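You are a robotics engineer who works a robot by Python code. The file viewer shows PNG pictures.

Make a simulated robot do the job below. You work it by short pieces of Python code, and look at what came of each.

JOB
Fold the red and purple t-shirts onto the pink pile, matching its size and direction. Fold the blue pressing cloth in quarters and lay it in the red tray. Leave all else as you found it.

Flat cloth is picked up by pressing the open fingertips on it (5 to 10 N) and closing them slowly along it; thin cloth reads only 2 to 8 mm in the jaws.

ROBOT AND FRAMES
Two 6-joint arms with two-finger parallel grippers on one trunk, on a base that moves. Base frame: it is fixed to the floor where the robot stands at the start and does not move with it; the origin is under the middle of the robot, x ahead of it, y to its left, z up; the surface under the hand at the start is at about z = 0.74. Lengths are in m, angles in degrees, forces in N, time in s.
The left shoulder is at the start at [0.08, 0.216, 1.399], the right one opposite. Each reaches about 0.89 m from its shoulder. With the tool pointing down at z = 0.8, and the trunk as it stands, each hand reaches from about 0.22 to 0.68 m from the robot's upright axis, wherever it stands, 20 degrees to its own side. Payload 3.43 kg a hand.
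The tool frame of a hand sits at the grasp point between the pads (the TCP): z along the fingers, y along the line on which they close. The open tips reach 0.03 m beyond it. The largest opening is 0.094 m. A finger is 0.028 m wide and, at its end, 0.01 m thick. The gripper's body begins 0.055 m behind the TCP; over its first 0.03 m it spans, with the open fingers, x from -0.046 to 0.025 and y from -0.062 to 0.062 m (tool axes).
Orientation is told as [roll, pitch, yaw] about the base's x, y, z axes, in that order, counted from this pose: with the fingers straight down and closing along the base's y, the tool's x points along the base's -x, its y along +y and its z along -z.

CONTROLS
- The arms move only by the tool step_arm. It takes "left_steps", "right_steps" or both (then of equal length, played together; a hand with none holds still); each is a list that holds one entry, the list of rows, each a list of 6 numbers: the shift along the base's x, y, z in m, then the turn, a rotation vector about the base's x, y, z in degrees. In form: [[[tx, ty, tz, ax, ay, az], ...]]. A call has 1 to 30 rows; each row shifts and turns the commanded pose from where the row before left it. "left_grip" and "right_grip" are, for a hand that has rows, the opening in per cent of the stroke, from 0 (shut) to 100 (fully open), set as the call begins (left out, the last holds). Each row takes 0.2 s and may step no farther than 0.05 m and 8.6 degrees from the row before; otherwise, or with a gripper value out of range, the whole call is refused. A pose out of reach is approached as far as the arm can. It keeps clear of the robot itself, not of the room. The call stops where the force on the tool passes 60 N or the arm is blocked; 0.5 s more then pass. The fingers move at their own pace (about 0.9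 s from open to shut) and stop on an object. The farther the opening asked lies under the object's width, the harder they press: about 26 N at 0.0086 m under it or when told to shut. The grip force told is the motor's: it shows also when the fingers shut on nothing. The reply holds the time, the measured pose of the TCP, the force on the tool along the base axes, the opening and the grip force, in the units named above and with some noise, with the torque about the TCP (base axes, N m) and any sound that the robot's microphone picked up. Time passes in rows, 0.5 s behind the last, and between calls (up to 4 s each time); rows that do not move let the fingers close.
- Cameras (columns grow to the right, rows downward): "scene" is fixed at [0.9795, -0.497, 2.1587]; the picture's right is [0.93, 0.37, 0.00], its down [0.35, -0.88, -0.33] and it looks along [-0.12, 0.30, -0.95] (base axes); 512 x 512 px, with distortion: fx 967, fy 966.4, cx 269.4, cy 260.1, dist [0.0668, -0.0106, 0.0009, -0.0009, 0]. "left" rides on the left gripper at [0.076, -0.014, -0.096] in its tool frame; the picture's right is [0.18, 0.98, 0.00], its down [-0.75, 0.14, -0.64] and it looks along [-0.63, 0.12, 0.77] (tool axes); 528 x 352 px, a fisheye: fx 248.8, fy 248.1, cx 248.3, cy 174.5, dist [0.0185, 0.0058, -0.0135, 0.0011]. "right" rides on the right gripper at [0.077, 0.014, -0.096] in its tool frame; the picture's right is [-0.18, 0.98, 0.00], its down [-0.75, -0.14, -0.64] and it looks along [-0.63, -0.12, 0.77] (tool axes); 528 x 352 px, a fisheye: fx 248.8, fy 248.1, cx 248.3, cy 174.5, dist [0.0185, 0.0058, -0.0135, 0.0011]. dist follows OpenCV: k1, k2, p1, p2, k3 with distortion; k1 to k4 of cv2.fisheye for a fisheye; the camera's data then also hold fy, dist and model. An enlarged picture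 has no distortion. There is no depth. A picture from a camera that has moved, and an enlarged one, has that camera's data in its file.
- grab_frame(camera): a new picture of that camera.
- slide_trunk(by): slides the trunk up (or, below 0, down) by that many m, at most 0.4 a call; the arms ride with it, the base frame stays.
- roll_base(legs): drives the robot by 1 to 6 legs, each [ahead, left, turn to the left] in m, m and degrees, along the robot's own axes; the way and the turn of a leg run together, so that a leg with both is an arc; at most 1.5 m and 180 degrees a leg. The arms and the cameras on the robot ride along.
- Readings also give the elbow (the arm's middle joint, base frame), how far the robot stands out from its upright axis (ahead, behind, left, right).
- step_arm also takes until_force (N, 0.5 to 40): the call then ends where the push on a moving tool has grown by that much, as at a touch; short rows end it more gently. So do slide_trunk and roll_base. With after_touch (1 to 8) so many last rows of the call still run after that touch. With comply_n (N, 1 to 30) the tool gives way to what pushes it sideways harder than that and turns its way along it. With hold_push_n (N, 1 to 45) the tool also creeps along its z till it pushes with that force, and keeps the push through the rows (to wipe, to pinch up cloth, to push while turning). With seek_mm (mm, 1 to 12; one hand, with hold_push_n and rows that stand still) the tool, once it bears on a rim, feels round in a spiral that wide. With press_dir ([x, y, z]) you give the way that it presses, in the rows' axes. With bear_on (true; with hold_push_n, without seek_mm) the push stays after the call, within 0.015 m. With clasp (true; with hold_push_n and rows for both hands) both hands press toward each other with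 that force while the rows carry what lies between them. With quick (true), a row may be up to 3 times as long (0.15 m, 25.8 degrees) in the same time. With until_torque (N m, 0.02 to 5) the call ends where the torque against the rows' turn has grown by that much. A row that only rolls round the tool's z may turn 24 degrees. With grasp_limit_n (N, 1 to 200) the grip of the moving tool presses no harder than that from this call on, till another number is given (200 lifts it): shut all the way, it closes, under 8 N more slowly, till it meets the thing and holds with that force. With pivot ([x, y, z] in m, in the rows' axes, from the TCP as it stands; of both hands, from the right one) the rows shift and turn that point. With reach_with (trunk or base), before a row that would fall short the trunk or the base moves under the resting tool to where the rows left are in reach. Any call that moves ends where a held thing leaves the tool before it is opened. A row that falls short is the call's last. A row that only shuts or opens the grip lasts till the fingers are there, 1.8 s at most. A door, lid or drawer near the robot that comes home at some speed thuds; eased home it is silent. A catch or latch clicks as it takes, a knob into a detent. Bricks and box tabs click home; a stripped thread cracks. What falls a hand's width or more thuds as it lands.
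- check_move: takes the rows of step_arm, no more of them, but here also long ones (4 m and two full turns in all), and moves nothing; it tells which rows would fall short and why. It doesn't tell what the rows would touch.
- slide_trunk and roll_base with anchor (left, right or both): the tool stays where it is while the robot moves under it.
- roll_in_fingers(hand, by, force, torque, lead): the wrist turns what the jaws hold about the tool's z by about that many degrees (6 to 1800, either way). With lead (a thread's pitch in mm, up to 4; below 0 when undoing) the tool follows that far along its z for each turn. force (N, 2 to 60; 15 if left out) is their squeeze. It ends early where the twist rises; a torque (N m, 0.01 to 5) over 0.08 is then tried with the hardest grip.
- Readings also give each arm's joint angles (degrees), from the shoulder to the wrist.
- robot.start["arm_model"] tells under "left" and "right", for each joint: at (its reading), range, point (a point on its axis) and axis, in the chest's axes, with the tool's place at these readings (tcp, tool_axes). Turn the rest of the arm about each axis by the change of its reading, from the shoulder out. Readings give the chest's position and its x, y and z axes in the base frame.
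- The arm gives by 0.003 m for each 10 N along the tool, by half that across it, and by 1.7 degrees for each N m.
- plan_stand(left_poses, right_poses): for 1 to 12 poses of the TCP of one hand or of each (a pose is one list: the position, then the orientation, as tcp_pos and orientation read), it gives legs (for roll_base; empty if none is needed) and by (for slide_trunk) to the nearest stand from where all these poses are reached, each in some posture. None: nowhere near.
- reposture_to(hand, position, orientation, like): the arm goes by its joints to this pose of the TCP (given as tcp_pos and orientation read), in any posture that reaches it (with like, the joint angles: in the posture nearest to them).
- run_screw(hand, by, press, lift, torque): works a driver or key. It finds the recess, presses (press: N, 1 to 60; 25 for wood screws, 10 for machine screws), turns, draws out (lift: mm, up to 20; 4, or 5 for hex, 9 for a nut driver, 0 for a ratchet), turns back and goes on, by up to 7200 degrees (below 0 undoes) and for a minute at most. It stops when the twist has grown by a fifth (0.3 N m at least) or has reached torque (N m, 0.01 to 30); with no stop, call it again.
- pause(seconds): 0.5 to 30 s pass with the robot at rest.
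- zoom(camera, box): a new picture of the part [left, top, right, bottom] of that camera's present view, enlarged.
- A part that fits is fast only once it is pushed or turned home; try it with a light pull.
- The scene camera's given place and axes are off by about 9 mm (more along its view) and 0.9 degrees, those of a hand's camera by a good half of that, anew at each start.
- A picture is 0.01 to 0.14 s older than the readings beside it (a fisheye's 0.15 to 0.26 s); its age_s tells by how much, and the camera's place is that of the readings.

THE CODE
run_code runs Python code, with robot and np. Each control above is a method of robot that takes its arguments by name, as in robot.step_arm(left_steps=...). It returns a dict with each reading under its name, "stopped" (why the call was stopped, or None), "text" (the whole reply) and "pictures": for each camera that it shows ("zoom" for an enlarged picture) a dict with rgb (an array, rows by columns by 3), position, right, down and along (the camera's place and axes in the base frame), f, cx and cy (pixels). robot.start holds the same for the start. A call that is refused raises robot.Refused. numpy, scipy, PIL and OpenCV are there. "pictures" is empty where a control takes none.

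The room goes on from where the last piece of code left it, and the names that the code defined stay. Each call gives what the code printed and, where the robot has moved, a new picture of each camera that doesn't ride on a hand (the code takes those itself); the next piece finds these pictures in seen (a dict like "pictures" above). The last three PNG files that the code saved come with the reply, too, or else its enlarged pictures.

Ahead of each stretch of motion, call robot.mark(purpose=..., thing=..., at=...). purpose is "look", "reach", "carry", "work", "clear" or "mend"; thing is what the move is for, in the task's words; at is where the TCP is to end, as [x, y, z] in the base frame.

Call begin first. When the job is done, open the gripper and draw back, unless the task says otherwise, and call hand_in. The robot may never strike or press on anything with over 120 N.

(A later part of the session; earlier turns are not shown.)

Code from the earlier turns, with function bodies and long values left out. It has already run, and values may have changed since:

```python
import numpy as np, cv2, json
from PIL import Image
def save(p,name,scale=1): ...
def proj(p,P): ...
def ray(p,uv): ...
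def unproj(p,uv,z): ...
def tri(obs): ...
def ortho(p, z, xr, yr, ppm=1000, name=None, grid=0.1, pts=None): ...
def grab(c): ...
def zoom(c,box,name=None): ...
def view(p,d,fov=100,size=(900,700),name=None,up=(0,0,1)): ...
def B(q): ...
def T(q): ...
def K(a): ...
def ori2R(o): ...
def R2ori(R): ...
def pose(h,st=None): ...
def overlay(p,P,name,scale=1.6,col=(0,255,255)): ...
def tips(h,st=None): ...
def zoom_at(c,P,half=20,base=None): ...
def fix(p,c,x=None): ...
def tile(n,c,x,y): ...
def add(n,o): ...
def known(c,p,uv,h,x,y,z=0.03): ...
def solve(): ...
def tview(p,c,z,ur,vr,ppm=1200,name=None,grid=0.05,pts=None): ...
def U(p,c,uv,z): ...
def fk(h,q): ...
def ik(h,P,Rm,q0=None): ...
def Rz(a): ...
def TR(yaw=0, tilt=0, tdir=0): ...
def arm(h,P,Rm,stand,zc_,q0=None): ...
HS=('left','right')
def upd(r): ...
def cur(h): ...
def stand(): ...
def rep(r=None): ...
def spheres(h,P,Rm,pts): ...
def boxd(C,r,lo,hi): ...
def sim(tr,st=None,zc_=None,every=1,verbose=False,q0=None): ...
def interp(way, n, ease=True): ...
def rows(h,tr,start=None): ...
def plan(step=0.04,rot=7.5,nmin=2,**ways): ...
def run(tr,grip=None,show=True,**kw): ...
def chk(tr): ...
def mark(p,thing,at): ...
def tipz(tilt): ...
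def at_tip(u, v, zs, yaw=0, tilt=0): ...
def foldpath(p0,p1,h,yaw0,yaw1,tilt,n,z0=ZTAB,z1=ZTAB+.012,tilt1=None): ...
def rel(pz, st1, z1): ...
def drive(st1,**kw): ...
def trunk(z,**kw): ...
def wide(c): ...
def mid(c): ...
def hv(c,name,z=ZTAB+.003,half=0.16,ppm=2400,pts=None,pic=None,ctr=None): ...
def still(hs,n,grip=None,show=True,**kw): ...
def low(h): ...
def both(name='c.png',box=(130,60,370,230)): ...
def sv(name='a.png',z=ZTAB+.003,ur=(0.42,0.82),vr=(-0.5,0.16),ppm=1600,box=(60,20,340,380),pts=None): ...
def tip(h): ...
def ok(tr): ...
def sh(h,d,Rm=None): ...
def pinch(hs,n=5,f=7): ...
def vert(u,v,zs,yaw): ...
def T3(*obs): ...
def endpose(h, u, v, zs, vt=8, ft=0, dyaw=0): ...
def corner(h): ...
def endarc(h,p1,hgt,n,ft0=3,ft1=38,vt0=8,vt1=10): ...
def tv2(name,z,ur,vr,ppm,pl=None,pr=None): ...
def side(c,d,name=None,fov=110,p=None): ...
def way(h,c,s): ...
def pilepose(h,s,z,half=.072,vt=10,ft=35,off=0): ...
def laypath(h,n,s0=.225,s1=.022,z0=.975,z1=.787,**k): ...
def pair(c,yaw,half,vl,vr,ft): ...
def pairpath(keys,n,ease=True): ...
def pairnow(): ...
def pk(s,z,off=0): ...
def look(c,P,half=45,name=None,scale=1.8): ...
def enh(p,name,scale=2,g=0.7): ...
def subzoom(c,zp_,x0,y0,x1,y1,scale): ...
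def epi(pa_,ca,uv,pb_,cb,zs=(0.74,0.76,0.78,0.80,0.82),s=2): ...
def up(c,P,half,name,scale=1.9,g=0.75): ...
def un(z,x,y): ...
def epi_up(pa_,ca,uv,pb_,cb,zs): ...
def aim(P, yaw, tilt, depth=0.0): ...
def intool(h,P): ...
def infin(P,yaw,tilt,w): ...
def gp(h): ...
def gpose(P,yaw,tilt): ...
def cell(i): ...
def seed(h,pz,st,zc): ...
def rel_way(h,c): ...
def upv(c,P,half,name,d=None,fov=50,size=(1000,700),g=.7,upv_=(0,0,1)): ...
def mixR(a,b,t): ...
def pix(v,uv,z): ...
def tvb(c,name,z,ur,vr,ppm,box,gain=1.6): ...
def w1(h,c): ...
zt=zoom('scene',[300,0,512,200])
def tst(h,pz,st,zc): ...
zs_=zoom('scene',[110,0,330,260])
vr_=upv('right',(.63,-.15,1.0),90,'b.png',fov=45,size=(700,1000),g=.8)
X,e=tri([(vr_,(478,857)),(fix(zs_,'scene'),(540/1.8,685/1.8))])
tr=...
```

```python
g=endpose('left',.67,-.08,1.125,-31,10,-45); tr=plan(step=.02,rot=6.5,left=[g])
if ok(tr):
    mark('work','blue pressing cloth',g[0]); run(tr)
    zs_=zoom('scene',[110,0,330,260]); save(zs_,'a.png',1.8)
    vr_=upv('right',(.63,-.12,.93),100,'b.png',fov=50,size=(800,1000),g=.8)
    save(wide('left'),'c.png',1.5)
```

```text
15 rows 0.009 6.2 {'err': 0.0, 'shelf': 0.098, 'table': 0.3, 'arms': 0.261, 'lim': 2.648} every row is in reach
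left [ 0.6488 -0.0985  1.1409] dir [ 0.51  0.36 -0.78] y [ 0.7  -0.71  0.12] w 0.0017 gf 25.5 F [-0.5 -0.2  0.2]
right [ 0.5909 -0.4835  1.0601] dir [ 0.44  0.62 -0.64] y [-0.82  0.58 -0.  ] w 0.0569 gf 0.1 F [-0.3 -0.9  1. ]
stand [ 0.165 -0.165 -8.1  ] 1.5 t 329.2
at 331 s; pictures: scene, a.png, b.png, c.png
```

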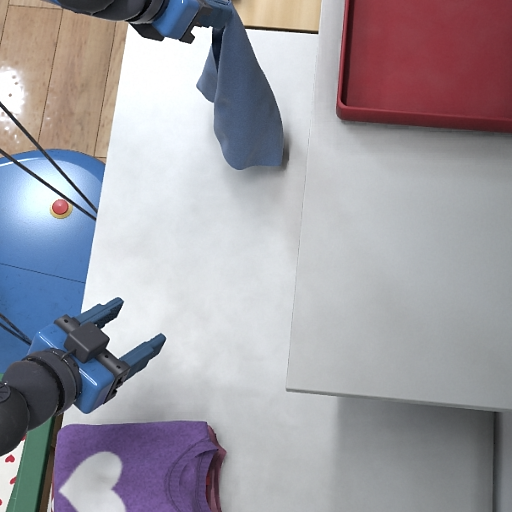

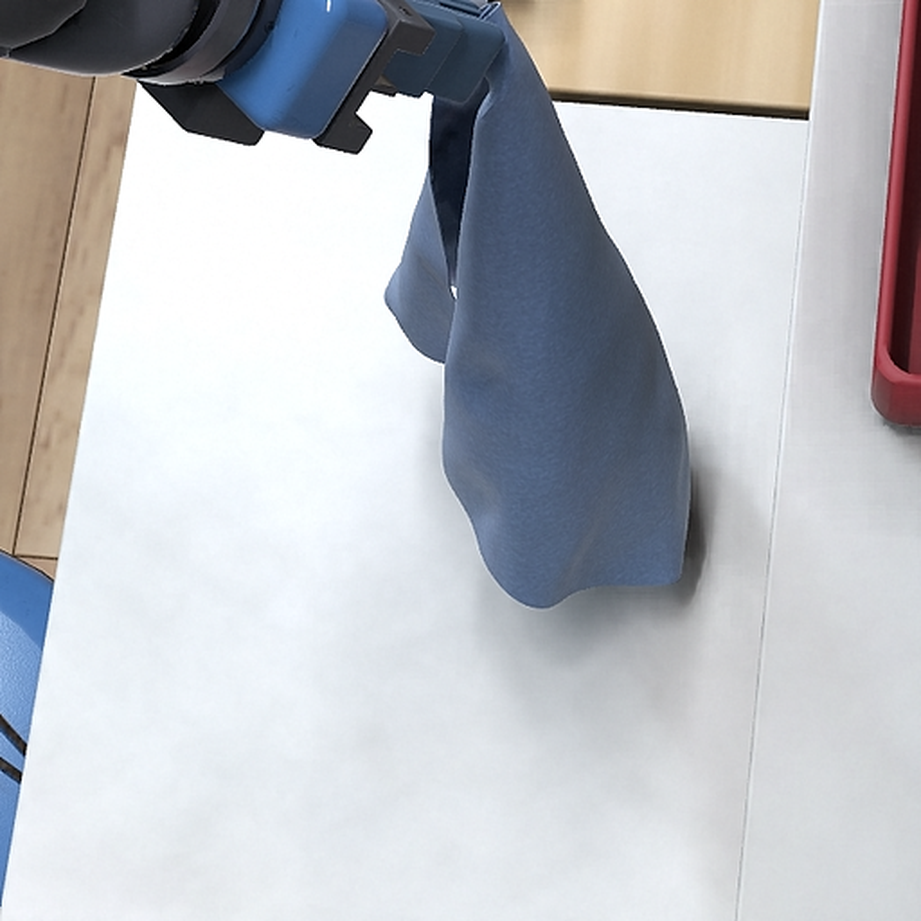

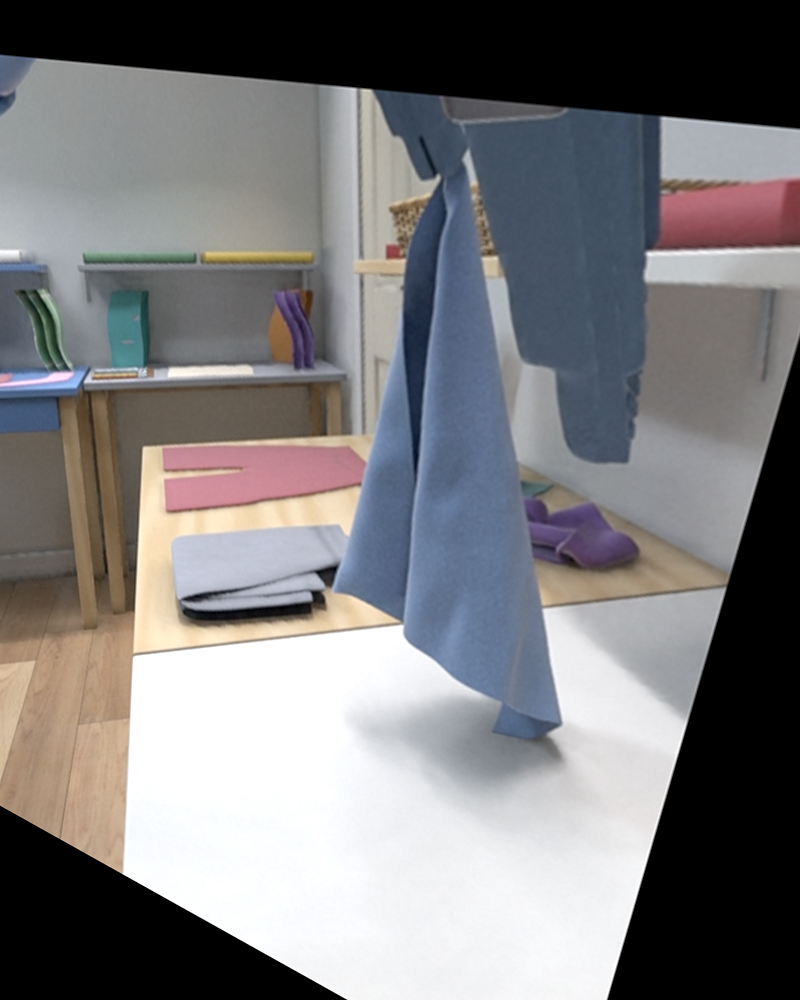

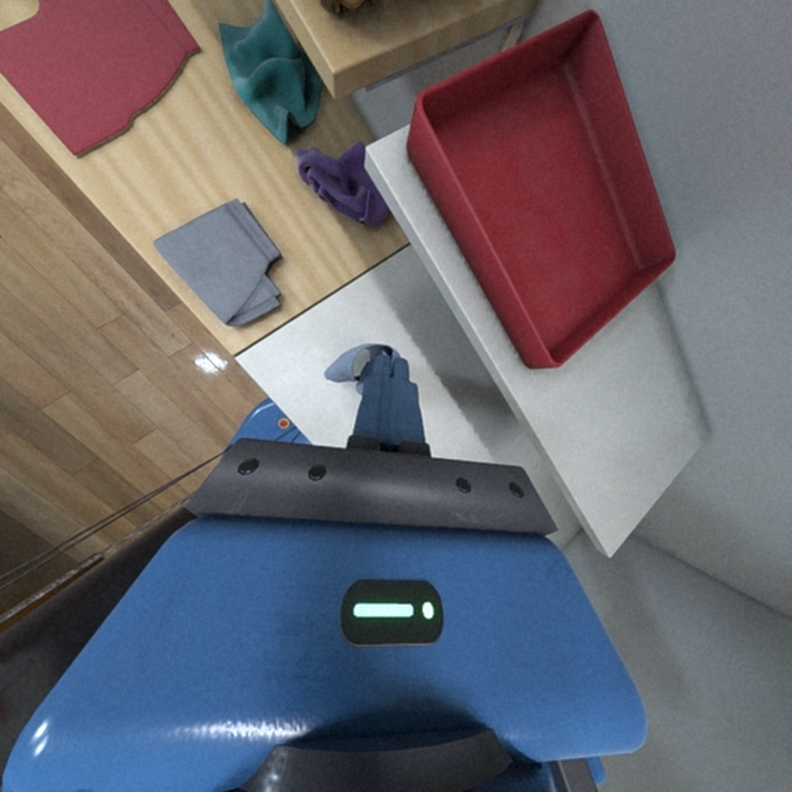

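```python
zl=zoom('left',[140,125,280,215]); a=zl['rgb'].astype(np.float32); Image.fromarray(cv2.resize(np.clip(a*1.2,0,255).astype(np.uint8),None,fx=1.8,fy=1.8,interpolation=cv2.INTER_CUBIC)).save('a.png')
zs2=zoom('scene',[185,25,265,125]); enh(zs2,'b.png',1.8,.8)
vr2=upv('right',(.62,-.07,.90),40,'c.png',fov=20,size=(800,1000),g=.9)
pw=wide('left')
s=pw['rgb'].shape[0]/792
for nm,uv in [('NL',(418,97)),('FL',(597,10)),('FR',(676,257)),('NR',(555,367))]:
    print(nm,[U(pw,'left',(uv[0]*s,uv[1]*s),z).round(3).tolist() for z in(1.095,1.10,1.105)])
print('NR rim',T3((pw,'left',(555*s,367*s)),(zt,'scene',proj(fix(zt,'scene'),B((.816,-.183,1.095))))))
```

```text
NL [[0.824, 0.08, 1.095], [0.819, 0.075, 1.1], [0.813, 0.07, 1.105]]
FL [[1.07, 0.08, 1.095], [1.056, 0.075, 1.1], [1.042, 0.07, 1.105]]
FR [[1.069, -0.194, 1.095], [1.055, -0.191, 1.1], [1.042, -0.187, 1.105]]
NR [[0.822, -0.194, 1.095], [0.816, -0.19, 1.1], [0.811, -0.187, 1.105]]
NR rim (array([ 0.815 , -0.188 ,  1.1024]), array([0.0013, 0.0013]))
at 331 s; pictures: a.png, b.png, c.png
```

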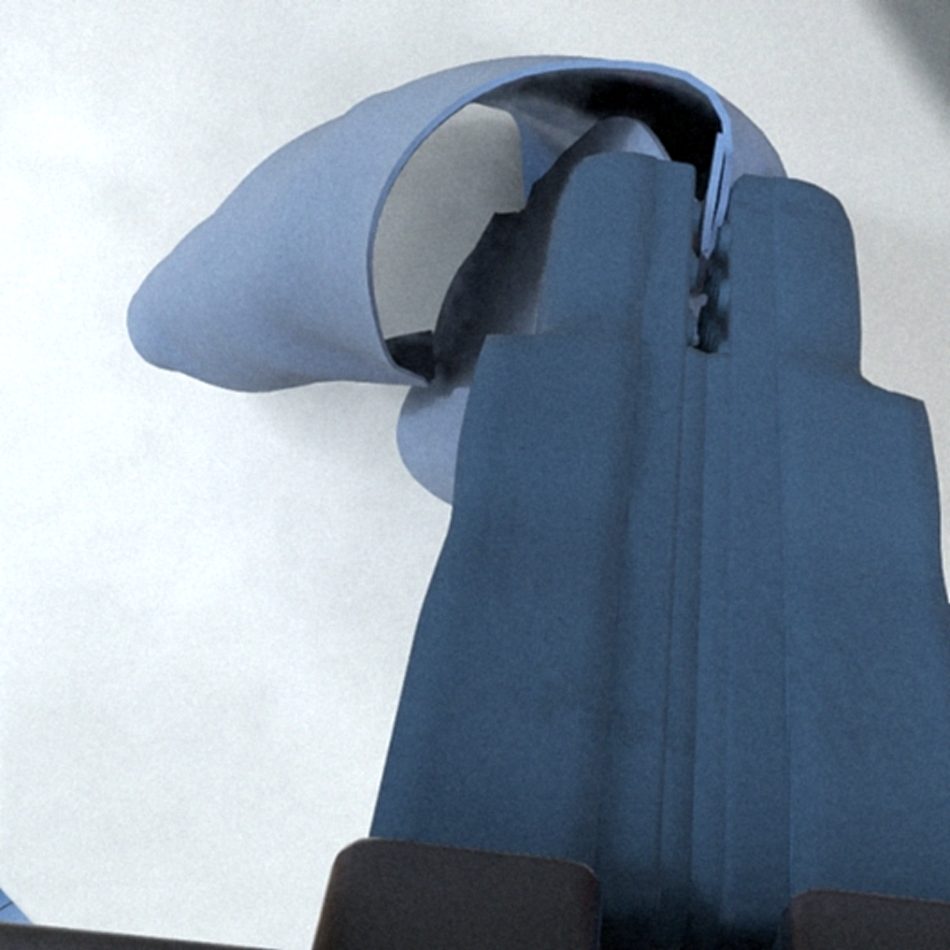

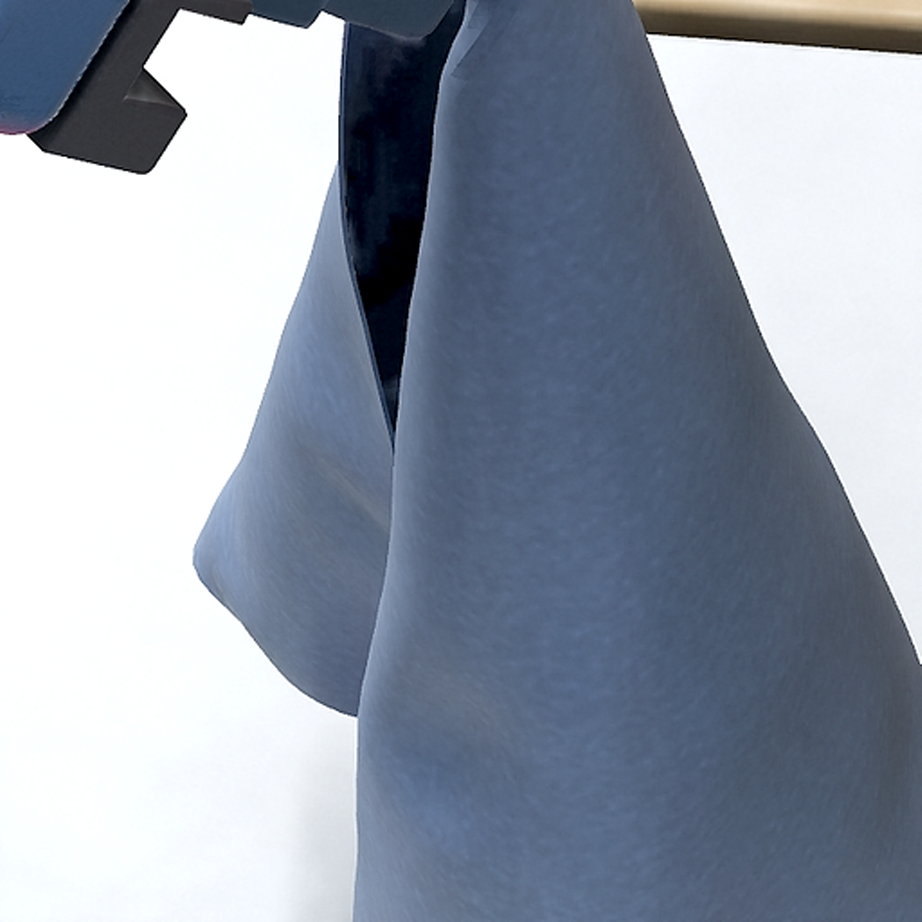

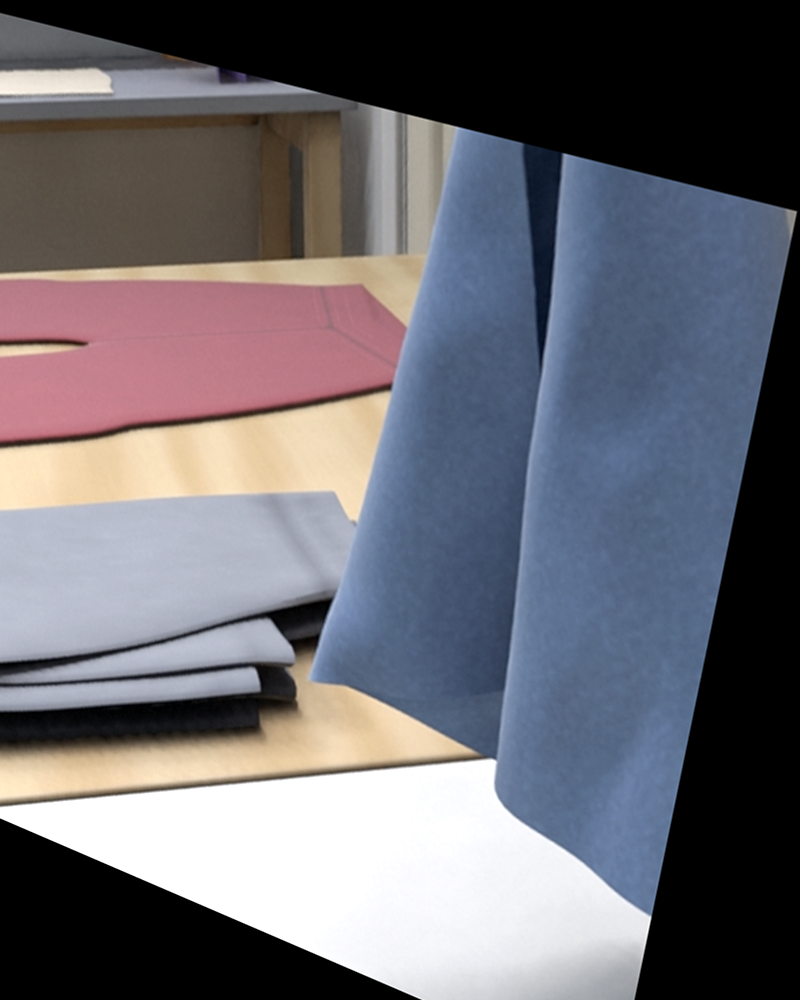

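```python
def dens(pts,n=300):
    from scipy.interpolate import PchipInterpolator
    P=np.array(pts,float); s=np.r_[0,np.cumsum(np.linalg.norm(np.diff(P,axis=0),axis=1))]; return PchipInterpolator(s,P)(np.linspace(0,s[-1],n))
def curve3(pa_,ptsa,pb_,ptsb):
    Q=dens(ptsb); out=[]
    for uv in ptsa:
        best=min(((tri([(pa_,uv),(pb_,q)])) for q in Q),key=lambda r:sum(r[1])); out.append((T(best[0]),sum(best[1])))
    return out
fl=fix(zl,'left'); fs=fix(zs2,'scene')
Lp=np.array([(690,75),(620,62),(560,67),(480,90),(420,140),(385,195),(370,250),(372,300),(385,345),(405,372),(430,387)])/1.8
Sp=np.array([(345,25),(340,100),(341,180),(352,260),(372,350),(394,440)])/1.8
A0=corner('left'); print('A',A0)
for X,e in curve3(fs,Sp,fl,Lp): print('S',X.round(3),round(e,4),round(np.linalg.norm(X-A0),3),(proj(fl,B(X))*1.8).round(0))
for X,e in curve3(vr2,[(523,145),(530,240),(540,370)],fl,Lp): print('R',X.round(3),round(e,4),round(np.linalg.norm(X-A0),3),(proj(fl,B(X))*1.8).round(0))
X,e=tri([(fl,(128/1.8,320/1.8)),(fs,(194/1.8,555/1.8)),(vr2,(311,680))]); print('fold tip',T(X).round(3),np.round(e,4),np.linalg.norm(T(X)-A0))
X,e=tri([(fl,(400/1.8,440/1.8)),(vr2,(497,795))]); print('C flute bottom',T(X).round(3),np.round(e,4),np.linalg.norm(T(X)-A0))
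print('left cam',T(fl['position']))
for z in(.84,.82,.80): print(z,T(unproj(fl,(430/1.8,387/1.8),z)).round(3))
```

```text
A [ 0.6709043  -0.07944594  1.12576795]
S [ 0.645 -0.065  1.053] 0.0 0.079 [371. 279.]
S [ 0.644 -0.067  1.037] 0.0 0.093 [374. 311.]
S [ 0.643 -0.071  1.021] 0.0001 0.108 [383. 339.]
S [ 0.644 -0.072  1.001] 0.0 0.128 [387. 349.]
S [ 0.645 -0.071  0.975] 0.0 0.154 [386. 348.]
S [ 0.646 -0.07   0.946] 0.0 0.181 [385. 344.]
R [ 0.654 -0.055  0.982] 0.0 0.147 [371. 237.]
R [ 0.657 -0.052  0.958] 0.0 0.17 [373. 227.]
R [ 0.661 -0.048  0.925] 0.0001 0.204 [377. 216.]
fold tip [ 0.604 -0.029  0.838] [0.0031 0.0042 0.0021] 0.30004588473489596
C flute bottom [ 0.639 -0.089  0.829] [0.0009 0.0009] 0.2985775624823667
left cam [ 0.63422459 -0.07711926  1.25419777]
0.84 [ 0.652 -0.082  0.84 ]
0.82 [ 0.653 -0.082  0.82 ]
0.8 [ 0.654 -0.083  0.8  ]
at 331 s; pictures: none, as the robot has not moved
```

```python
zs3=zoom('scene',[190,85,300,185]); enh(zs3,'a.png',1.8,.7)
vr3=upv('right',(.66,-.10,.82),45,'b.png',fov=24,size=(1000,800),g=.9)
zl3=zoom('left',[140,125,280,215]); print(np.abs(zl3['rgb'].astype(int)-zl['rgb']).mean())
print(T(vr3['position']))
```

```text
3.554005968778696
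[ 0.5034032  -0.57897081  1.06066978]
at 331 s; pictures: a.png, b.png
```

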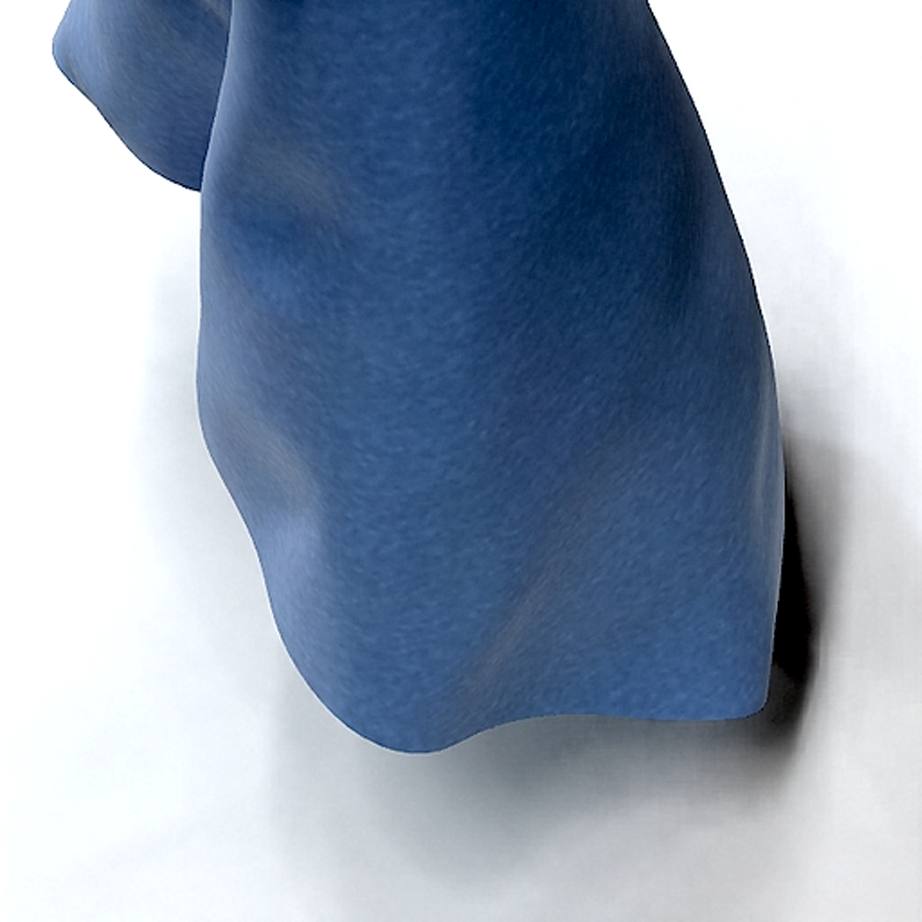

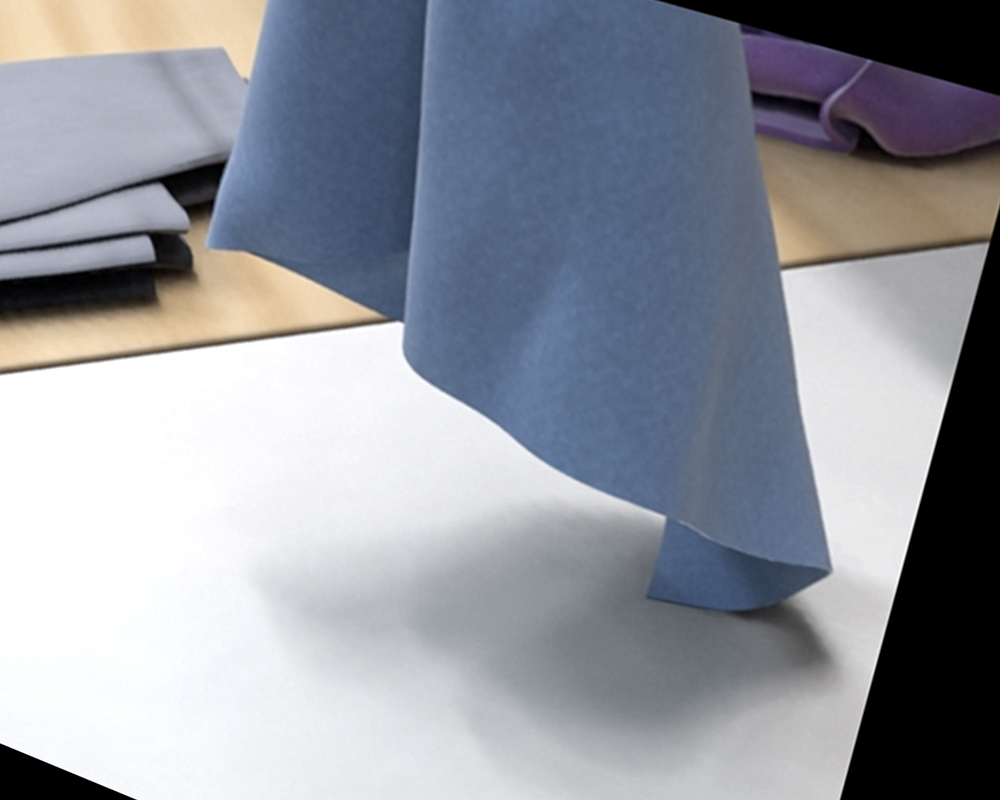

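```python
fs3=fix(zs3,'scene')
Sp=np.array([(198,380),(207,445),(250,530),(275,630),(330,712),(415,752),(480,732),(560,715),(680,719),(750,716),(768,690)])/1.8
Rp=[(404,345),(415,372),(450,397),(500,428),(550,465),(610,495),(668,517),(720,545),(770,559),(830,570)]
prev=None;s=0
for X,e in curve3(vr3,Rp,fs3,Sp):
    if prev is not None: s+=np.linalg.norm(X-prev)
    prev=X; print(X.round(3),round(e,4),'dist',round(np.linalg.norm(X-A0),3),'arc',round(s,3))
print('D',[T(unproj(vr3,(647,597),z)).round(3) for z in(.741,.745)], 'touch',T(unproj(vr3,(745,610),.741)).round(3))
print('notch',[T(unproj(fl,(497/1.8,212/1.8),z)).round(3) for z in(.83,)],'notch2',T(unproj(fl,(527/1.8,210/1.8),.83)).round(3))
```

```text
[ 0.636 -0.101  0.838] 0.0001 dist 0.291 arc 0
[ 0.638 -0.106  0.833] 0.0001 dist 0.296 arc 0.007
[ 0.643 -0.115  0.83 ] 0.0001 dist 0.299 arc 0.018
[ 0.65  -0.13   0.828] 0.0002 dist 0.303 arc 0.035
[ 0.657 -0.145  0.825] 0.0001 dist 0.308 arc 0.051
[ 0.668 -0.154  0.82 ] 0.0001 dist 0.314 arc 0.066
[ 0.682 -0.154  0.813] 0.0001 dist 0.322 arc 0.082
[ 0.702 -0.136  0.792] 0.0001 dist 0.34 arc 0.116
[ 0.718 -0.131  0.783] 0.0001 dist 0.35 arc 0.135
[ 0.738 -0.123  0.772] 0.0004 dist 0.362 arc 0.159
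D [array([ 0.711, -0.072,  0.741]), array([ 0.708, -0.078,  0.745])] touch [ 0.733 -0.086  0.741]
notch [array([ 0.695, -0.056,  0.83 ])] notch2 [ 0.701 -0.06   0.83 ]
at 331 s; pictures: none, as the robot has not moved
```

```python
for yw,tl in [(68,55),(62,55),(58,55)]:
    g=aim((.675,-.119,.831),yw,tl); pre=(g[0]-g[1][:,2]*.055-np.array([0,0,.012]),g[1])
    tr=plan(step=.04,right=[pre,g]); s=sim(tr); print(yw,tl,s)
    if s['err']<.001 and s['lim']>13 or (s['err']<.001 and tst('right',g,stand()[0],1.5)[0][2]>22): break
print(tst('right',g,stand()[0],1.5))
if ok(tr):
    mark('reach','blue pressing cloth',g[0]); run(tr,grip=88)
    save(zoom('right',[100,30,400,260]),'a.png',1.7); save(zoom('scene',[170,60,310,220]),'b.png',1.6); save(zoom('left',[140,125,280,235]),'c.png',1.4)
```

```text
68 55 {'err': 0.0, 'shelf': 0.098, 'table': 0.077, 'arms': 0.15, 'lim': 6.278}
([-21, 19, 38, 72, -45, -104], np.float64(0.0))
13 rows 0.039 1.5 {'err': 0.0, 'shelf': 0.098, 'table': 0.077, 'arms': 0.15, 'lim': 6.278} every row is in reach
left [ 0.6492 -0.0982  1.1406] dir [ 0.51  0.36 -0.78] y [ 0.7  -0.71  0.13] w 0.0017 gf 26.1 F [-0.4  0.   0.1]
right [ 0.6659 -0.1417  0.8477] dir [ 0.31  0.76 -0.57] y [-0.93  0.38 -0.  ] w 0.0829 gf 0.1 F [1.  2.4 0.6]
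stand [ 0.165 -0.164 -8.1  ] 1.5 t 334.3
at 335 s; pictures: scene, a.png, b.png, c.png
```

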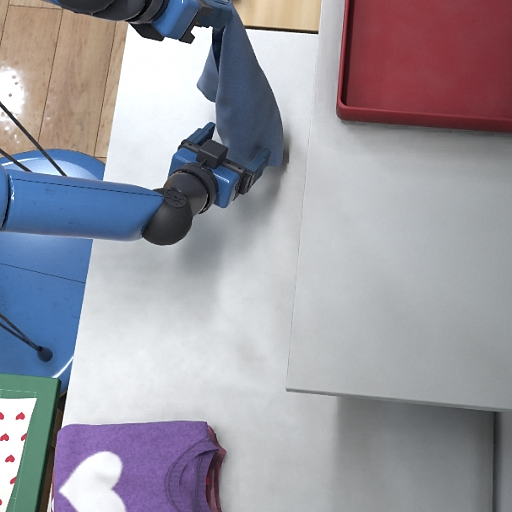

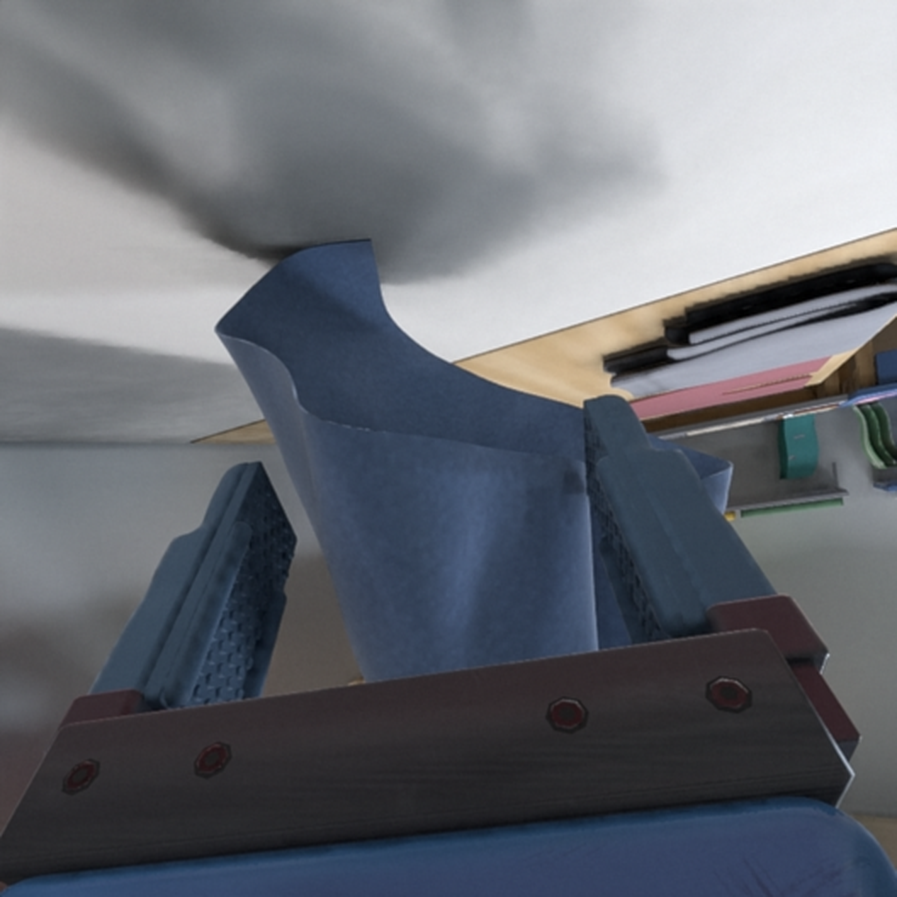

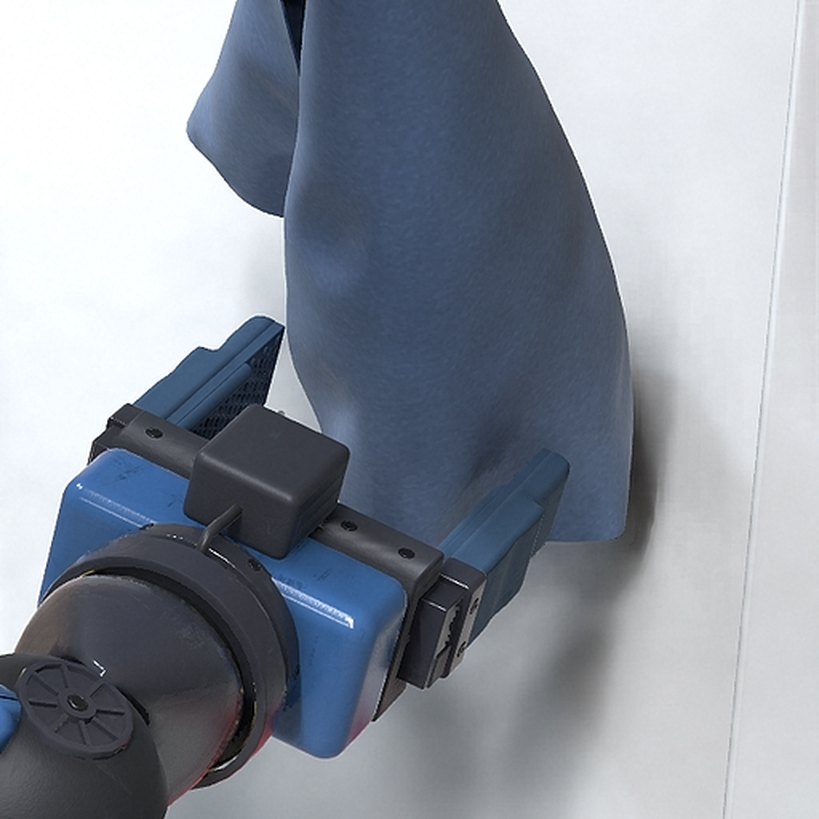

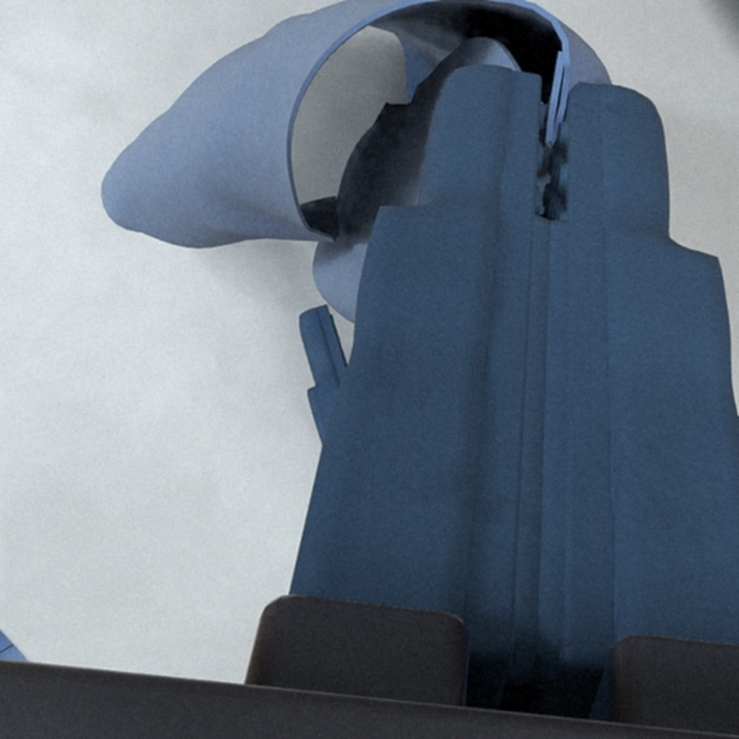

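```python
run({'right':[sh('right',(0,0,.005)),sh('right',(0,0,.008))]+[sh('right',(0,0,.008))]*4},grip=0)
save(zoom('right',[100,30,400,260]),'a.png',1.5); save(zoom('scene',[170,60,310,220]),'b.png',1.5)
print(np.linalg.norm(gp('right')-corner('left')),gp('right'),corner('left'))
```

```text
left [ 0.6489 -0.0985  1.1408] dir [ 0.51  0.36 -0.78] y [ 0.7  -0.71  0.13] w 0.0017 gf 26.0 F [-0.2 -0.   0.4]
right [ 0.6661 -0.142   0.8559] dir [ 0.31  0.76 -0.57] y [-0.93  0.38 -0.  ] w 0.0065 gf 19.9 F [-0.2  1.7  0.2]
stand [ 0.165 -0.165 -8.1  ] 1.5 t 336.8
0.28424853728499194 [ 0.67172076 -0.12831787  0.84560139] [ 0.67095008 -0.07945558  1.12561766]
at 338 s; pictures: scene, a.png, b.png
```

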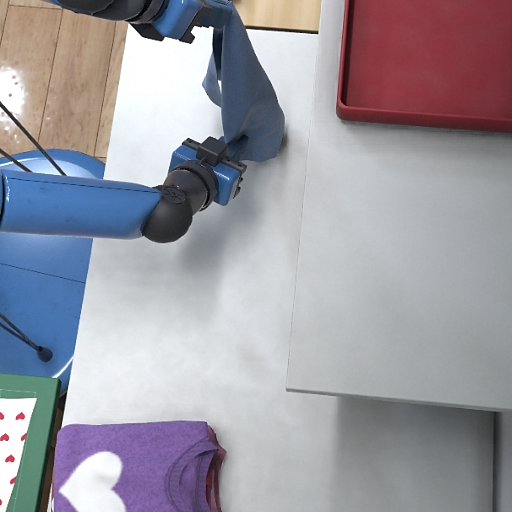

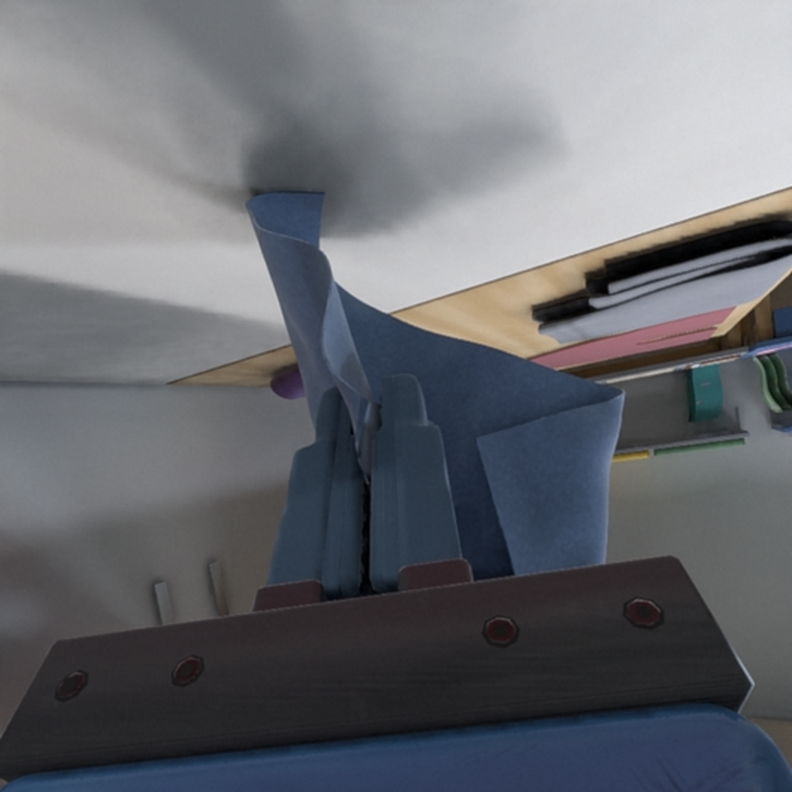

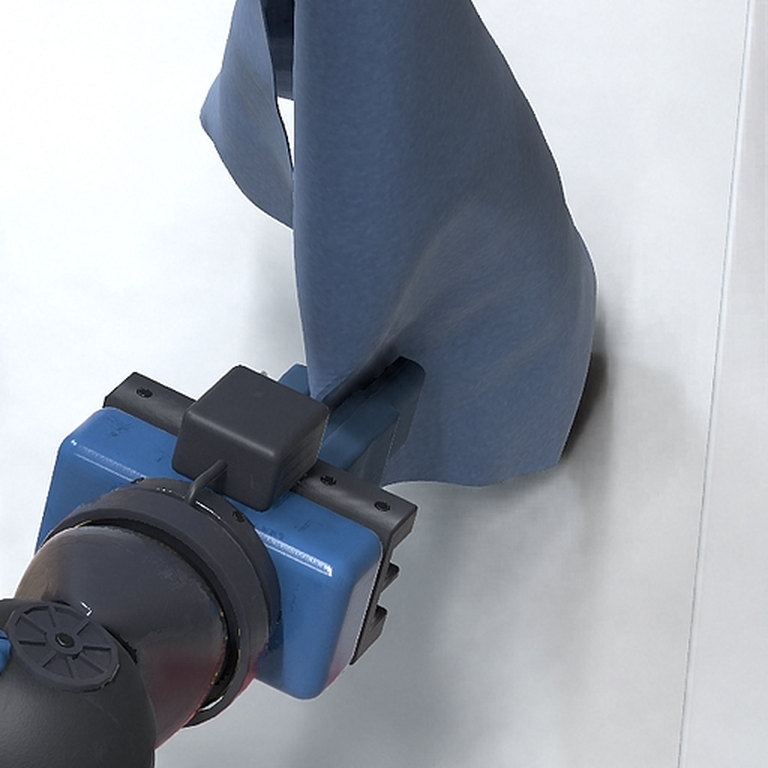

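```python
def anchor(pz,c=(-.014,0,.02)): return pz[0]+pz[1]@np.array(c)
fin=pair((.585,-.185,1.075),-16,.147,18,12,33)
n=18; L0,R0=cur('left'),cur('right')
aL0,aL1=anchor(L0),anchor(fin['left']); d0=anchor(R0)-aL0; d1=anchor(fin['right'])-aL1
print(np.linalg.norm(d0),np.linalg.norm(d1))
tr={'left':[],'right':[]}
for t in np.arange(1,n+1)/n:
    s=.5*t+.5*(3*t*t-2*t**3)
    Rl=mixR(L0[1],fin['left'][1],s); Rr=mixR(R0[1],fin['right'][1],s)
    al=aL0+(aL1-aL0)*s; om=np.arccos(d0@d1/np.linalg.norm(d0)/np.linalg.norm(d1))
    d=(np.sin((1-s)*om)*d0+np.sin(s*om)*d1)/np.sin(om)*(1-.04*np.sin(np.pi*s))
    tr['left'].append((al-Rl@np.array([-.014,0,.02]),Rl)); tr['right'].append((al+d-Rr@np.array([-.014,0,.02]),Rr))
sim(tr,every=3,verbose=True)
if ok(tr):
    mark('work','blue pressing cloth',fin['right'][0]); run(tr,until_force=None) if False else run(tr)
    save(zoom('scene',[70,20,330,300]),'a.png',1.7)
    Image.fromarray(np.hstack([grab(h)['rgb'] for h in HS])).resize((1584,528)).save('b.png')
```

```text
0.26245470001588456 0.24612896708644816
0 l q[ -29    4  123  -37 -109 -113] e0.000 sh0.098 tb0.371 r q[-21  15  48  65 -46 -97] e0.000 sh0.140 tb0.089 arms 0.160
3 l q[ -25    2  127  -29 -108 -110] e0.000 sh0.102 tb0.372 r q[-18   5  67  50 -50 -86] e0.000 sh0.143 tb0.116 arms 0.173
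6 l q[ -18   -1  131  -17 -106 -107] e0.000 sh0.107 tb0.376 r q[-15  -5  87  36 -56 -78] e0.000 sh0.150 tb0.165 arms 0.185
9 l q[ -10   -5  134   -3 -102 -104] e0.000 sh0.112 tb0.384 r q[-14 -13 106  22 -64 -73] e0.000 sh0.157 tb0.233 arms 0.192
12 l q[  -1   -9  135   11  -98 -104] e0.000 sh0.117 tb0.392 r q[-16 -18 123  10 -72 -68] e0.000 sh0.162 tb0.295 arms 0.194
15 l q[   7  -12  134   22  -95 -105] e0.000 sh0.120 tb0.379 r q[-22 -20 134  -1 -80 -63] e0.000 sh0.181 tb0.349 arms 0.199
17 l q[  10  -13  133   27  -93 -105] e0.000 sh0.122 tb0.372 r q[-26 -19 139  -7 -85 -61] e0.000 sh0.194 tb0.353 arms 0.202
18 rows 0.024 4.0 {'err': 0.0, 'shelf': 0.098, 'table': 0.089, 'arms': 0.16, 'lim': 6.261} every row is in reach
left [ 0.6064 -0.0427  1.1029] dir [ 0.41 -0.44 -0.8 ] y [ 0.8  -0.23  0.55] w 0.0017 gf 26.1 F [-0.1 -1.4 -1.3]
right [ 0.5288 -0.3142  1.1021] dir [ 0.57  0.05 -0.82] y [-0.81  0.23 -0.54] w 0.0065 gf 20.4 F [1.1 2.6 0.9]
stand [ 0.164 -0.165 -8.1  ] 1.5 t 343.2
at 345 s; pictures: scene, a.png, b.png
```

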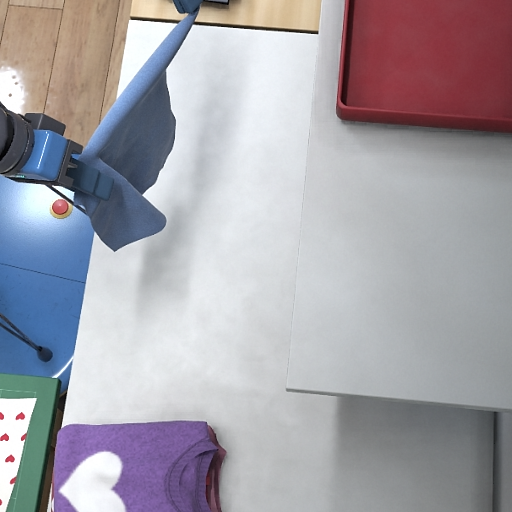

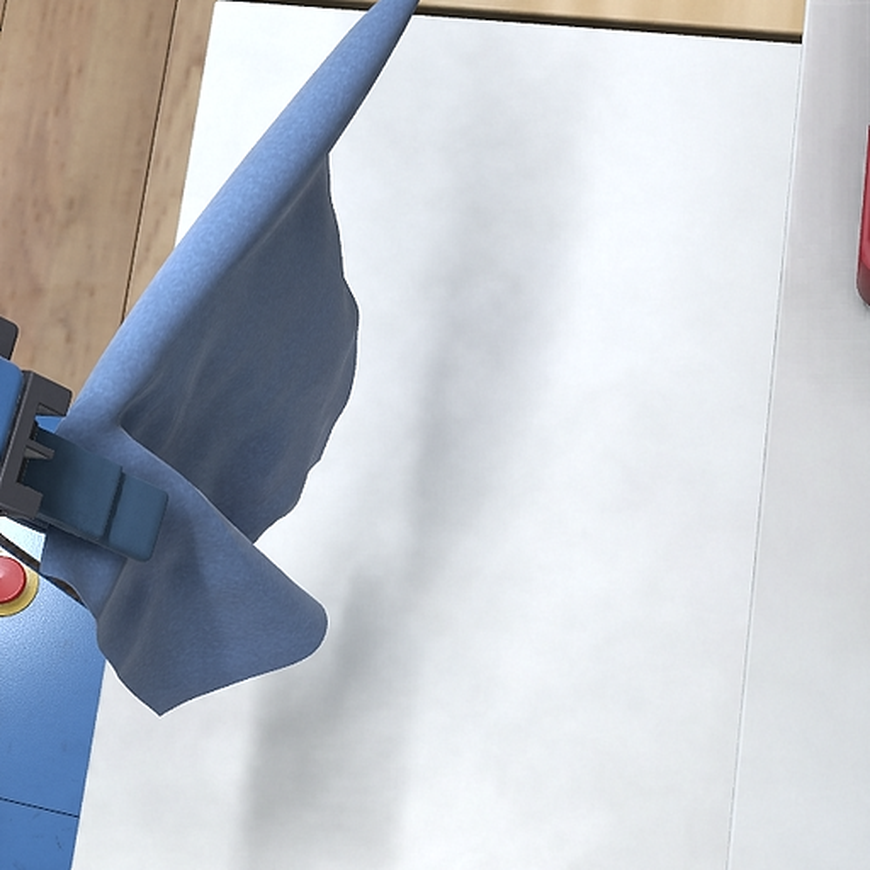

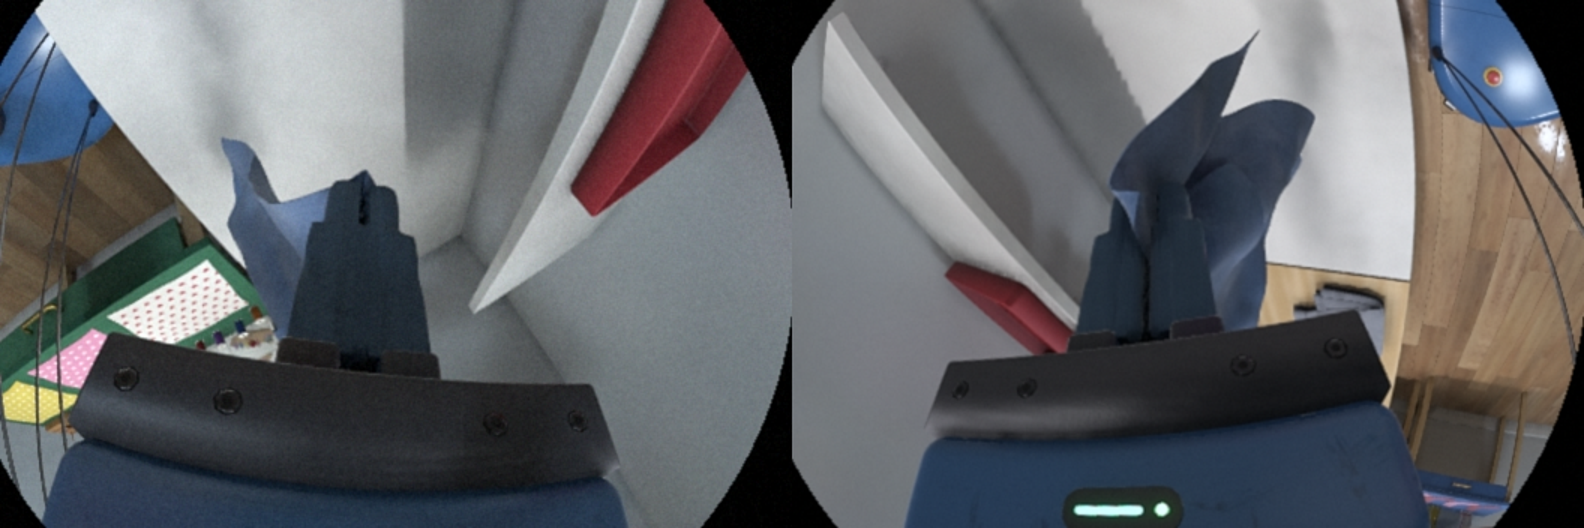

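```python
k0=pairnow()+[18,12,33]; print(np.round(k0,3))
tr=pairpath([k0,[.598,-.185,1.03,-16,.150,17,12,33],[.65,-.185,.965,-16,.152,15,12,35],[.725,-.185,.885,-16,.153,14,12,38]],12)
if ok(tr):
    mark('work','blue pressing cloth',(.85,-.04,.79)); r=run(tr)
    save(zoom('scene',[70,20,330,300]),'a.png',1.5)
    r=trunk(1.32,anchor='both')
    tr=pairpath([pairnow()+[14,12,38],[.79,-.185,.815,-16,.153,13,12,40],[.84,-.185,.77,-16,.153,12,12,40]],8)
    if not r['stopped'] and ok(tr):
        run(tr); sv('b.png',ur=(.46,.80),vr=(-.46,.06),ppm=1900,box=(70,50,330,370))
        Image.fromarray(np.hstack([grab(h)['rgb'] for h in HS])).resize((1584,528)).save('c.png')
```

```text
[  0.584  -0.185   1.075 -16.025   0.146  18.     12.     33.   ]
12 rows 0.026 1.0 {'err': 0.0, 'shelf': 0.035, 'table': 0.175, 'arms': 0.203, 'lim': 10.01} every row is in reach
left [ 0.7464 -0.0384  0.9099] dir [ 0.5  -0.39 -0.77] y [ 0.76 -0.22  0.61] w 0.0017 gf 25.7 F [-0.8 -2.6 -0.3]
right [ 0.6669 -0.3197  0.9105] dir [ 0.63  0.03 -0.77] y [-0.76  0.22 -0.61] w 0.0065 gf 20.0 F [0.1 3.7 0. ]
stand [ 0.165 -0.165 -8.1  ] 1.5 t 352.8
left [ 0.7468 -0.0388  0.9098] dir [ 0.5  -0.39 -0.77] y [ 0.76 -0.22  0.61] w 0.0017 gf 26.4 F [-1.  -2.6 -1. ]
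right [ 0.6664 -0.3195  0.9104] dir [ 0.63  0.03 -0.77] y [-0.76  0.22 -0.61] w 0.0065 gf 20.4 F [ 1.9  3.5 -1.8]
stand [ 0.165 -0.165 -8.1  ] 1.32 t 357.2
8 rows 0.025 0.9 {'err': 0.0, 'shelf': 0.035, 'table': 0.057, 'arms': 0.199, 'lim': 31.565} every row is in reach
left [ 0.8602 -0.0388  0.7946] dir [ 0.55 -0.38 -0.74] y [ 0.73 -0.21  0.65] w 0.0017 gf 25.7 F [-2.1 -2.9 -0.5]
right [ 0.7802 -0.3193  0.7941] dir [ 0.66  0.03 -0.75] y [-0.74  0.2  -0.64] w 0.0065 gf 20.3 F [1.5 5.1 0.2]
stand [ 0.165 -0.165 -8.1  ] 1.32 t 360.1
at 360 s; pictures: scene, a.png, b.png, c.png
```

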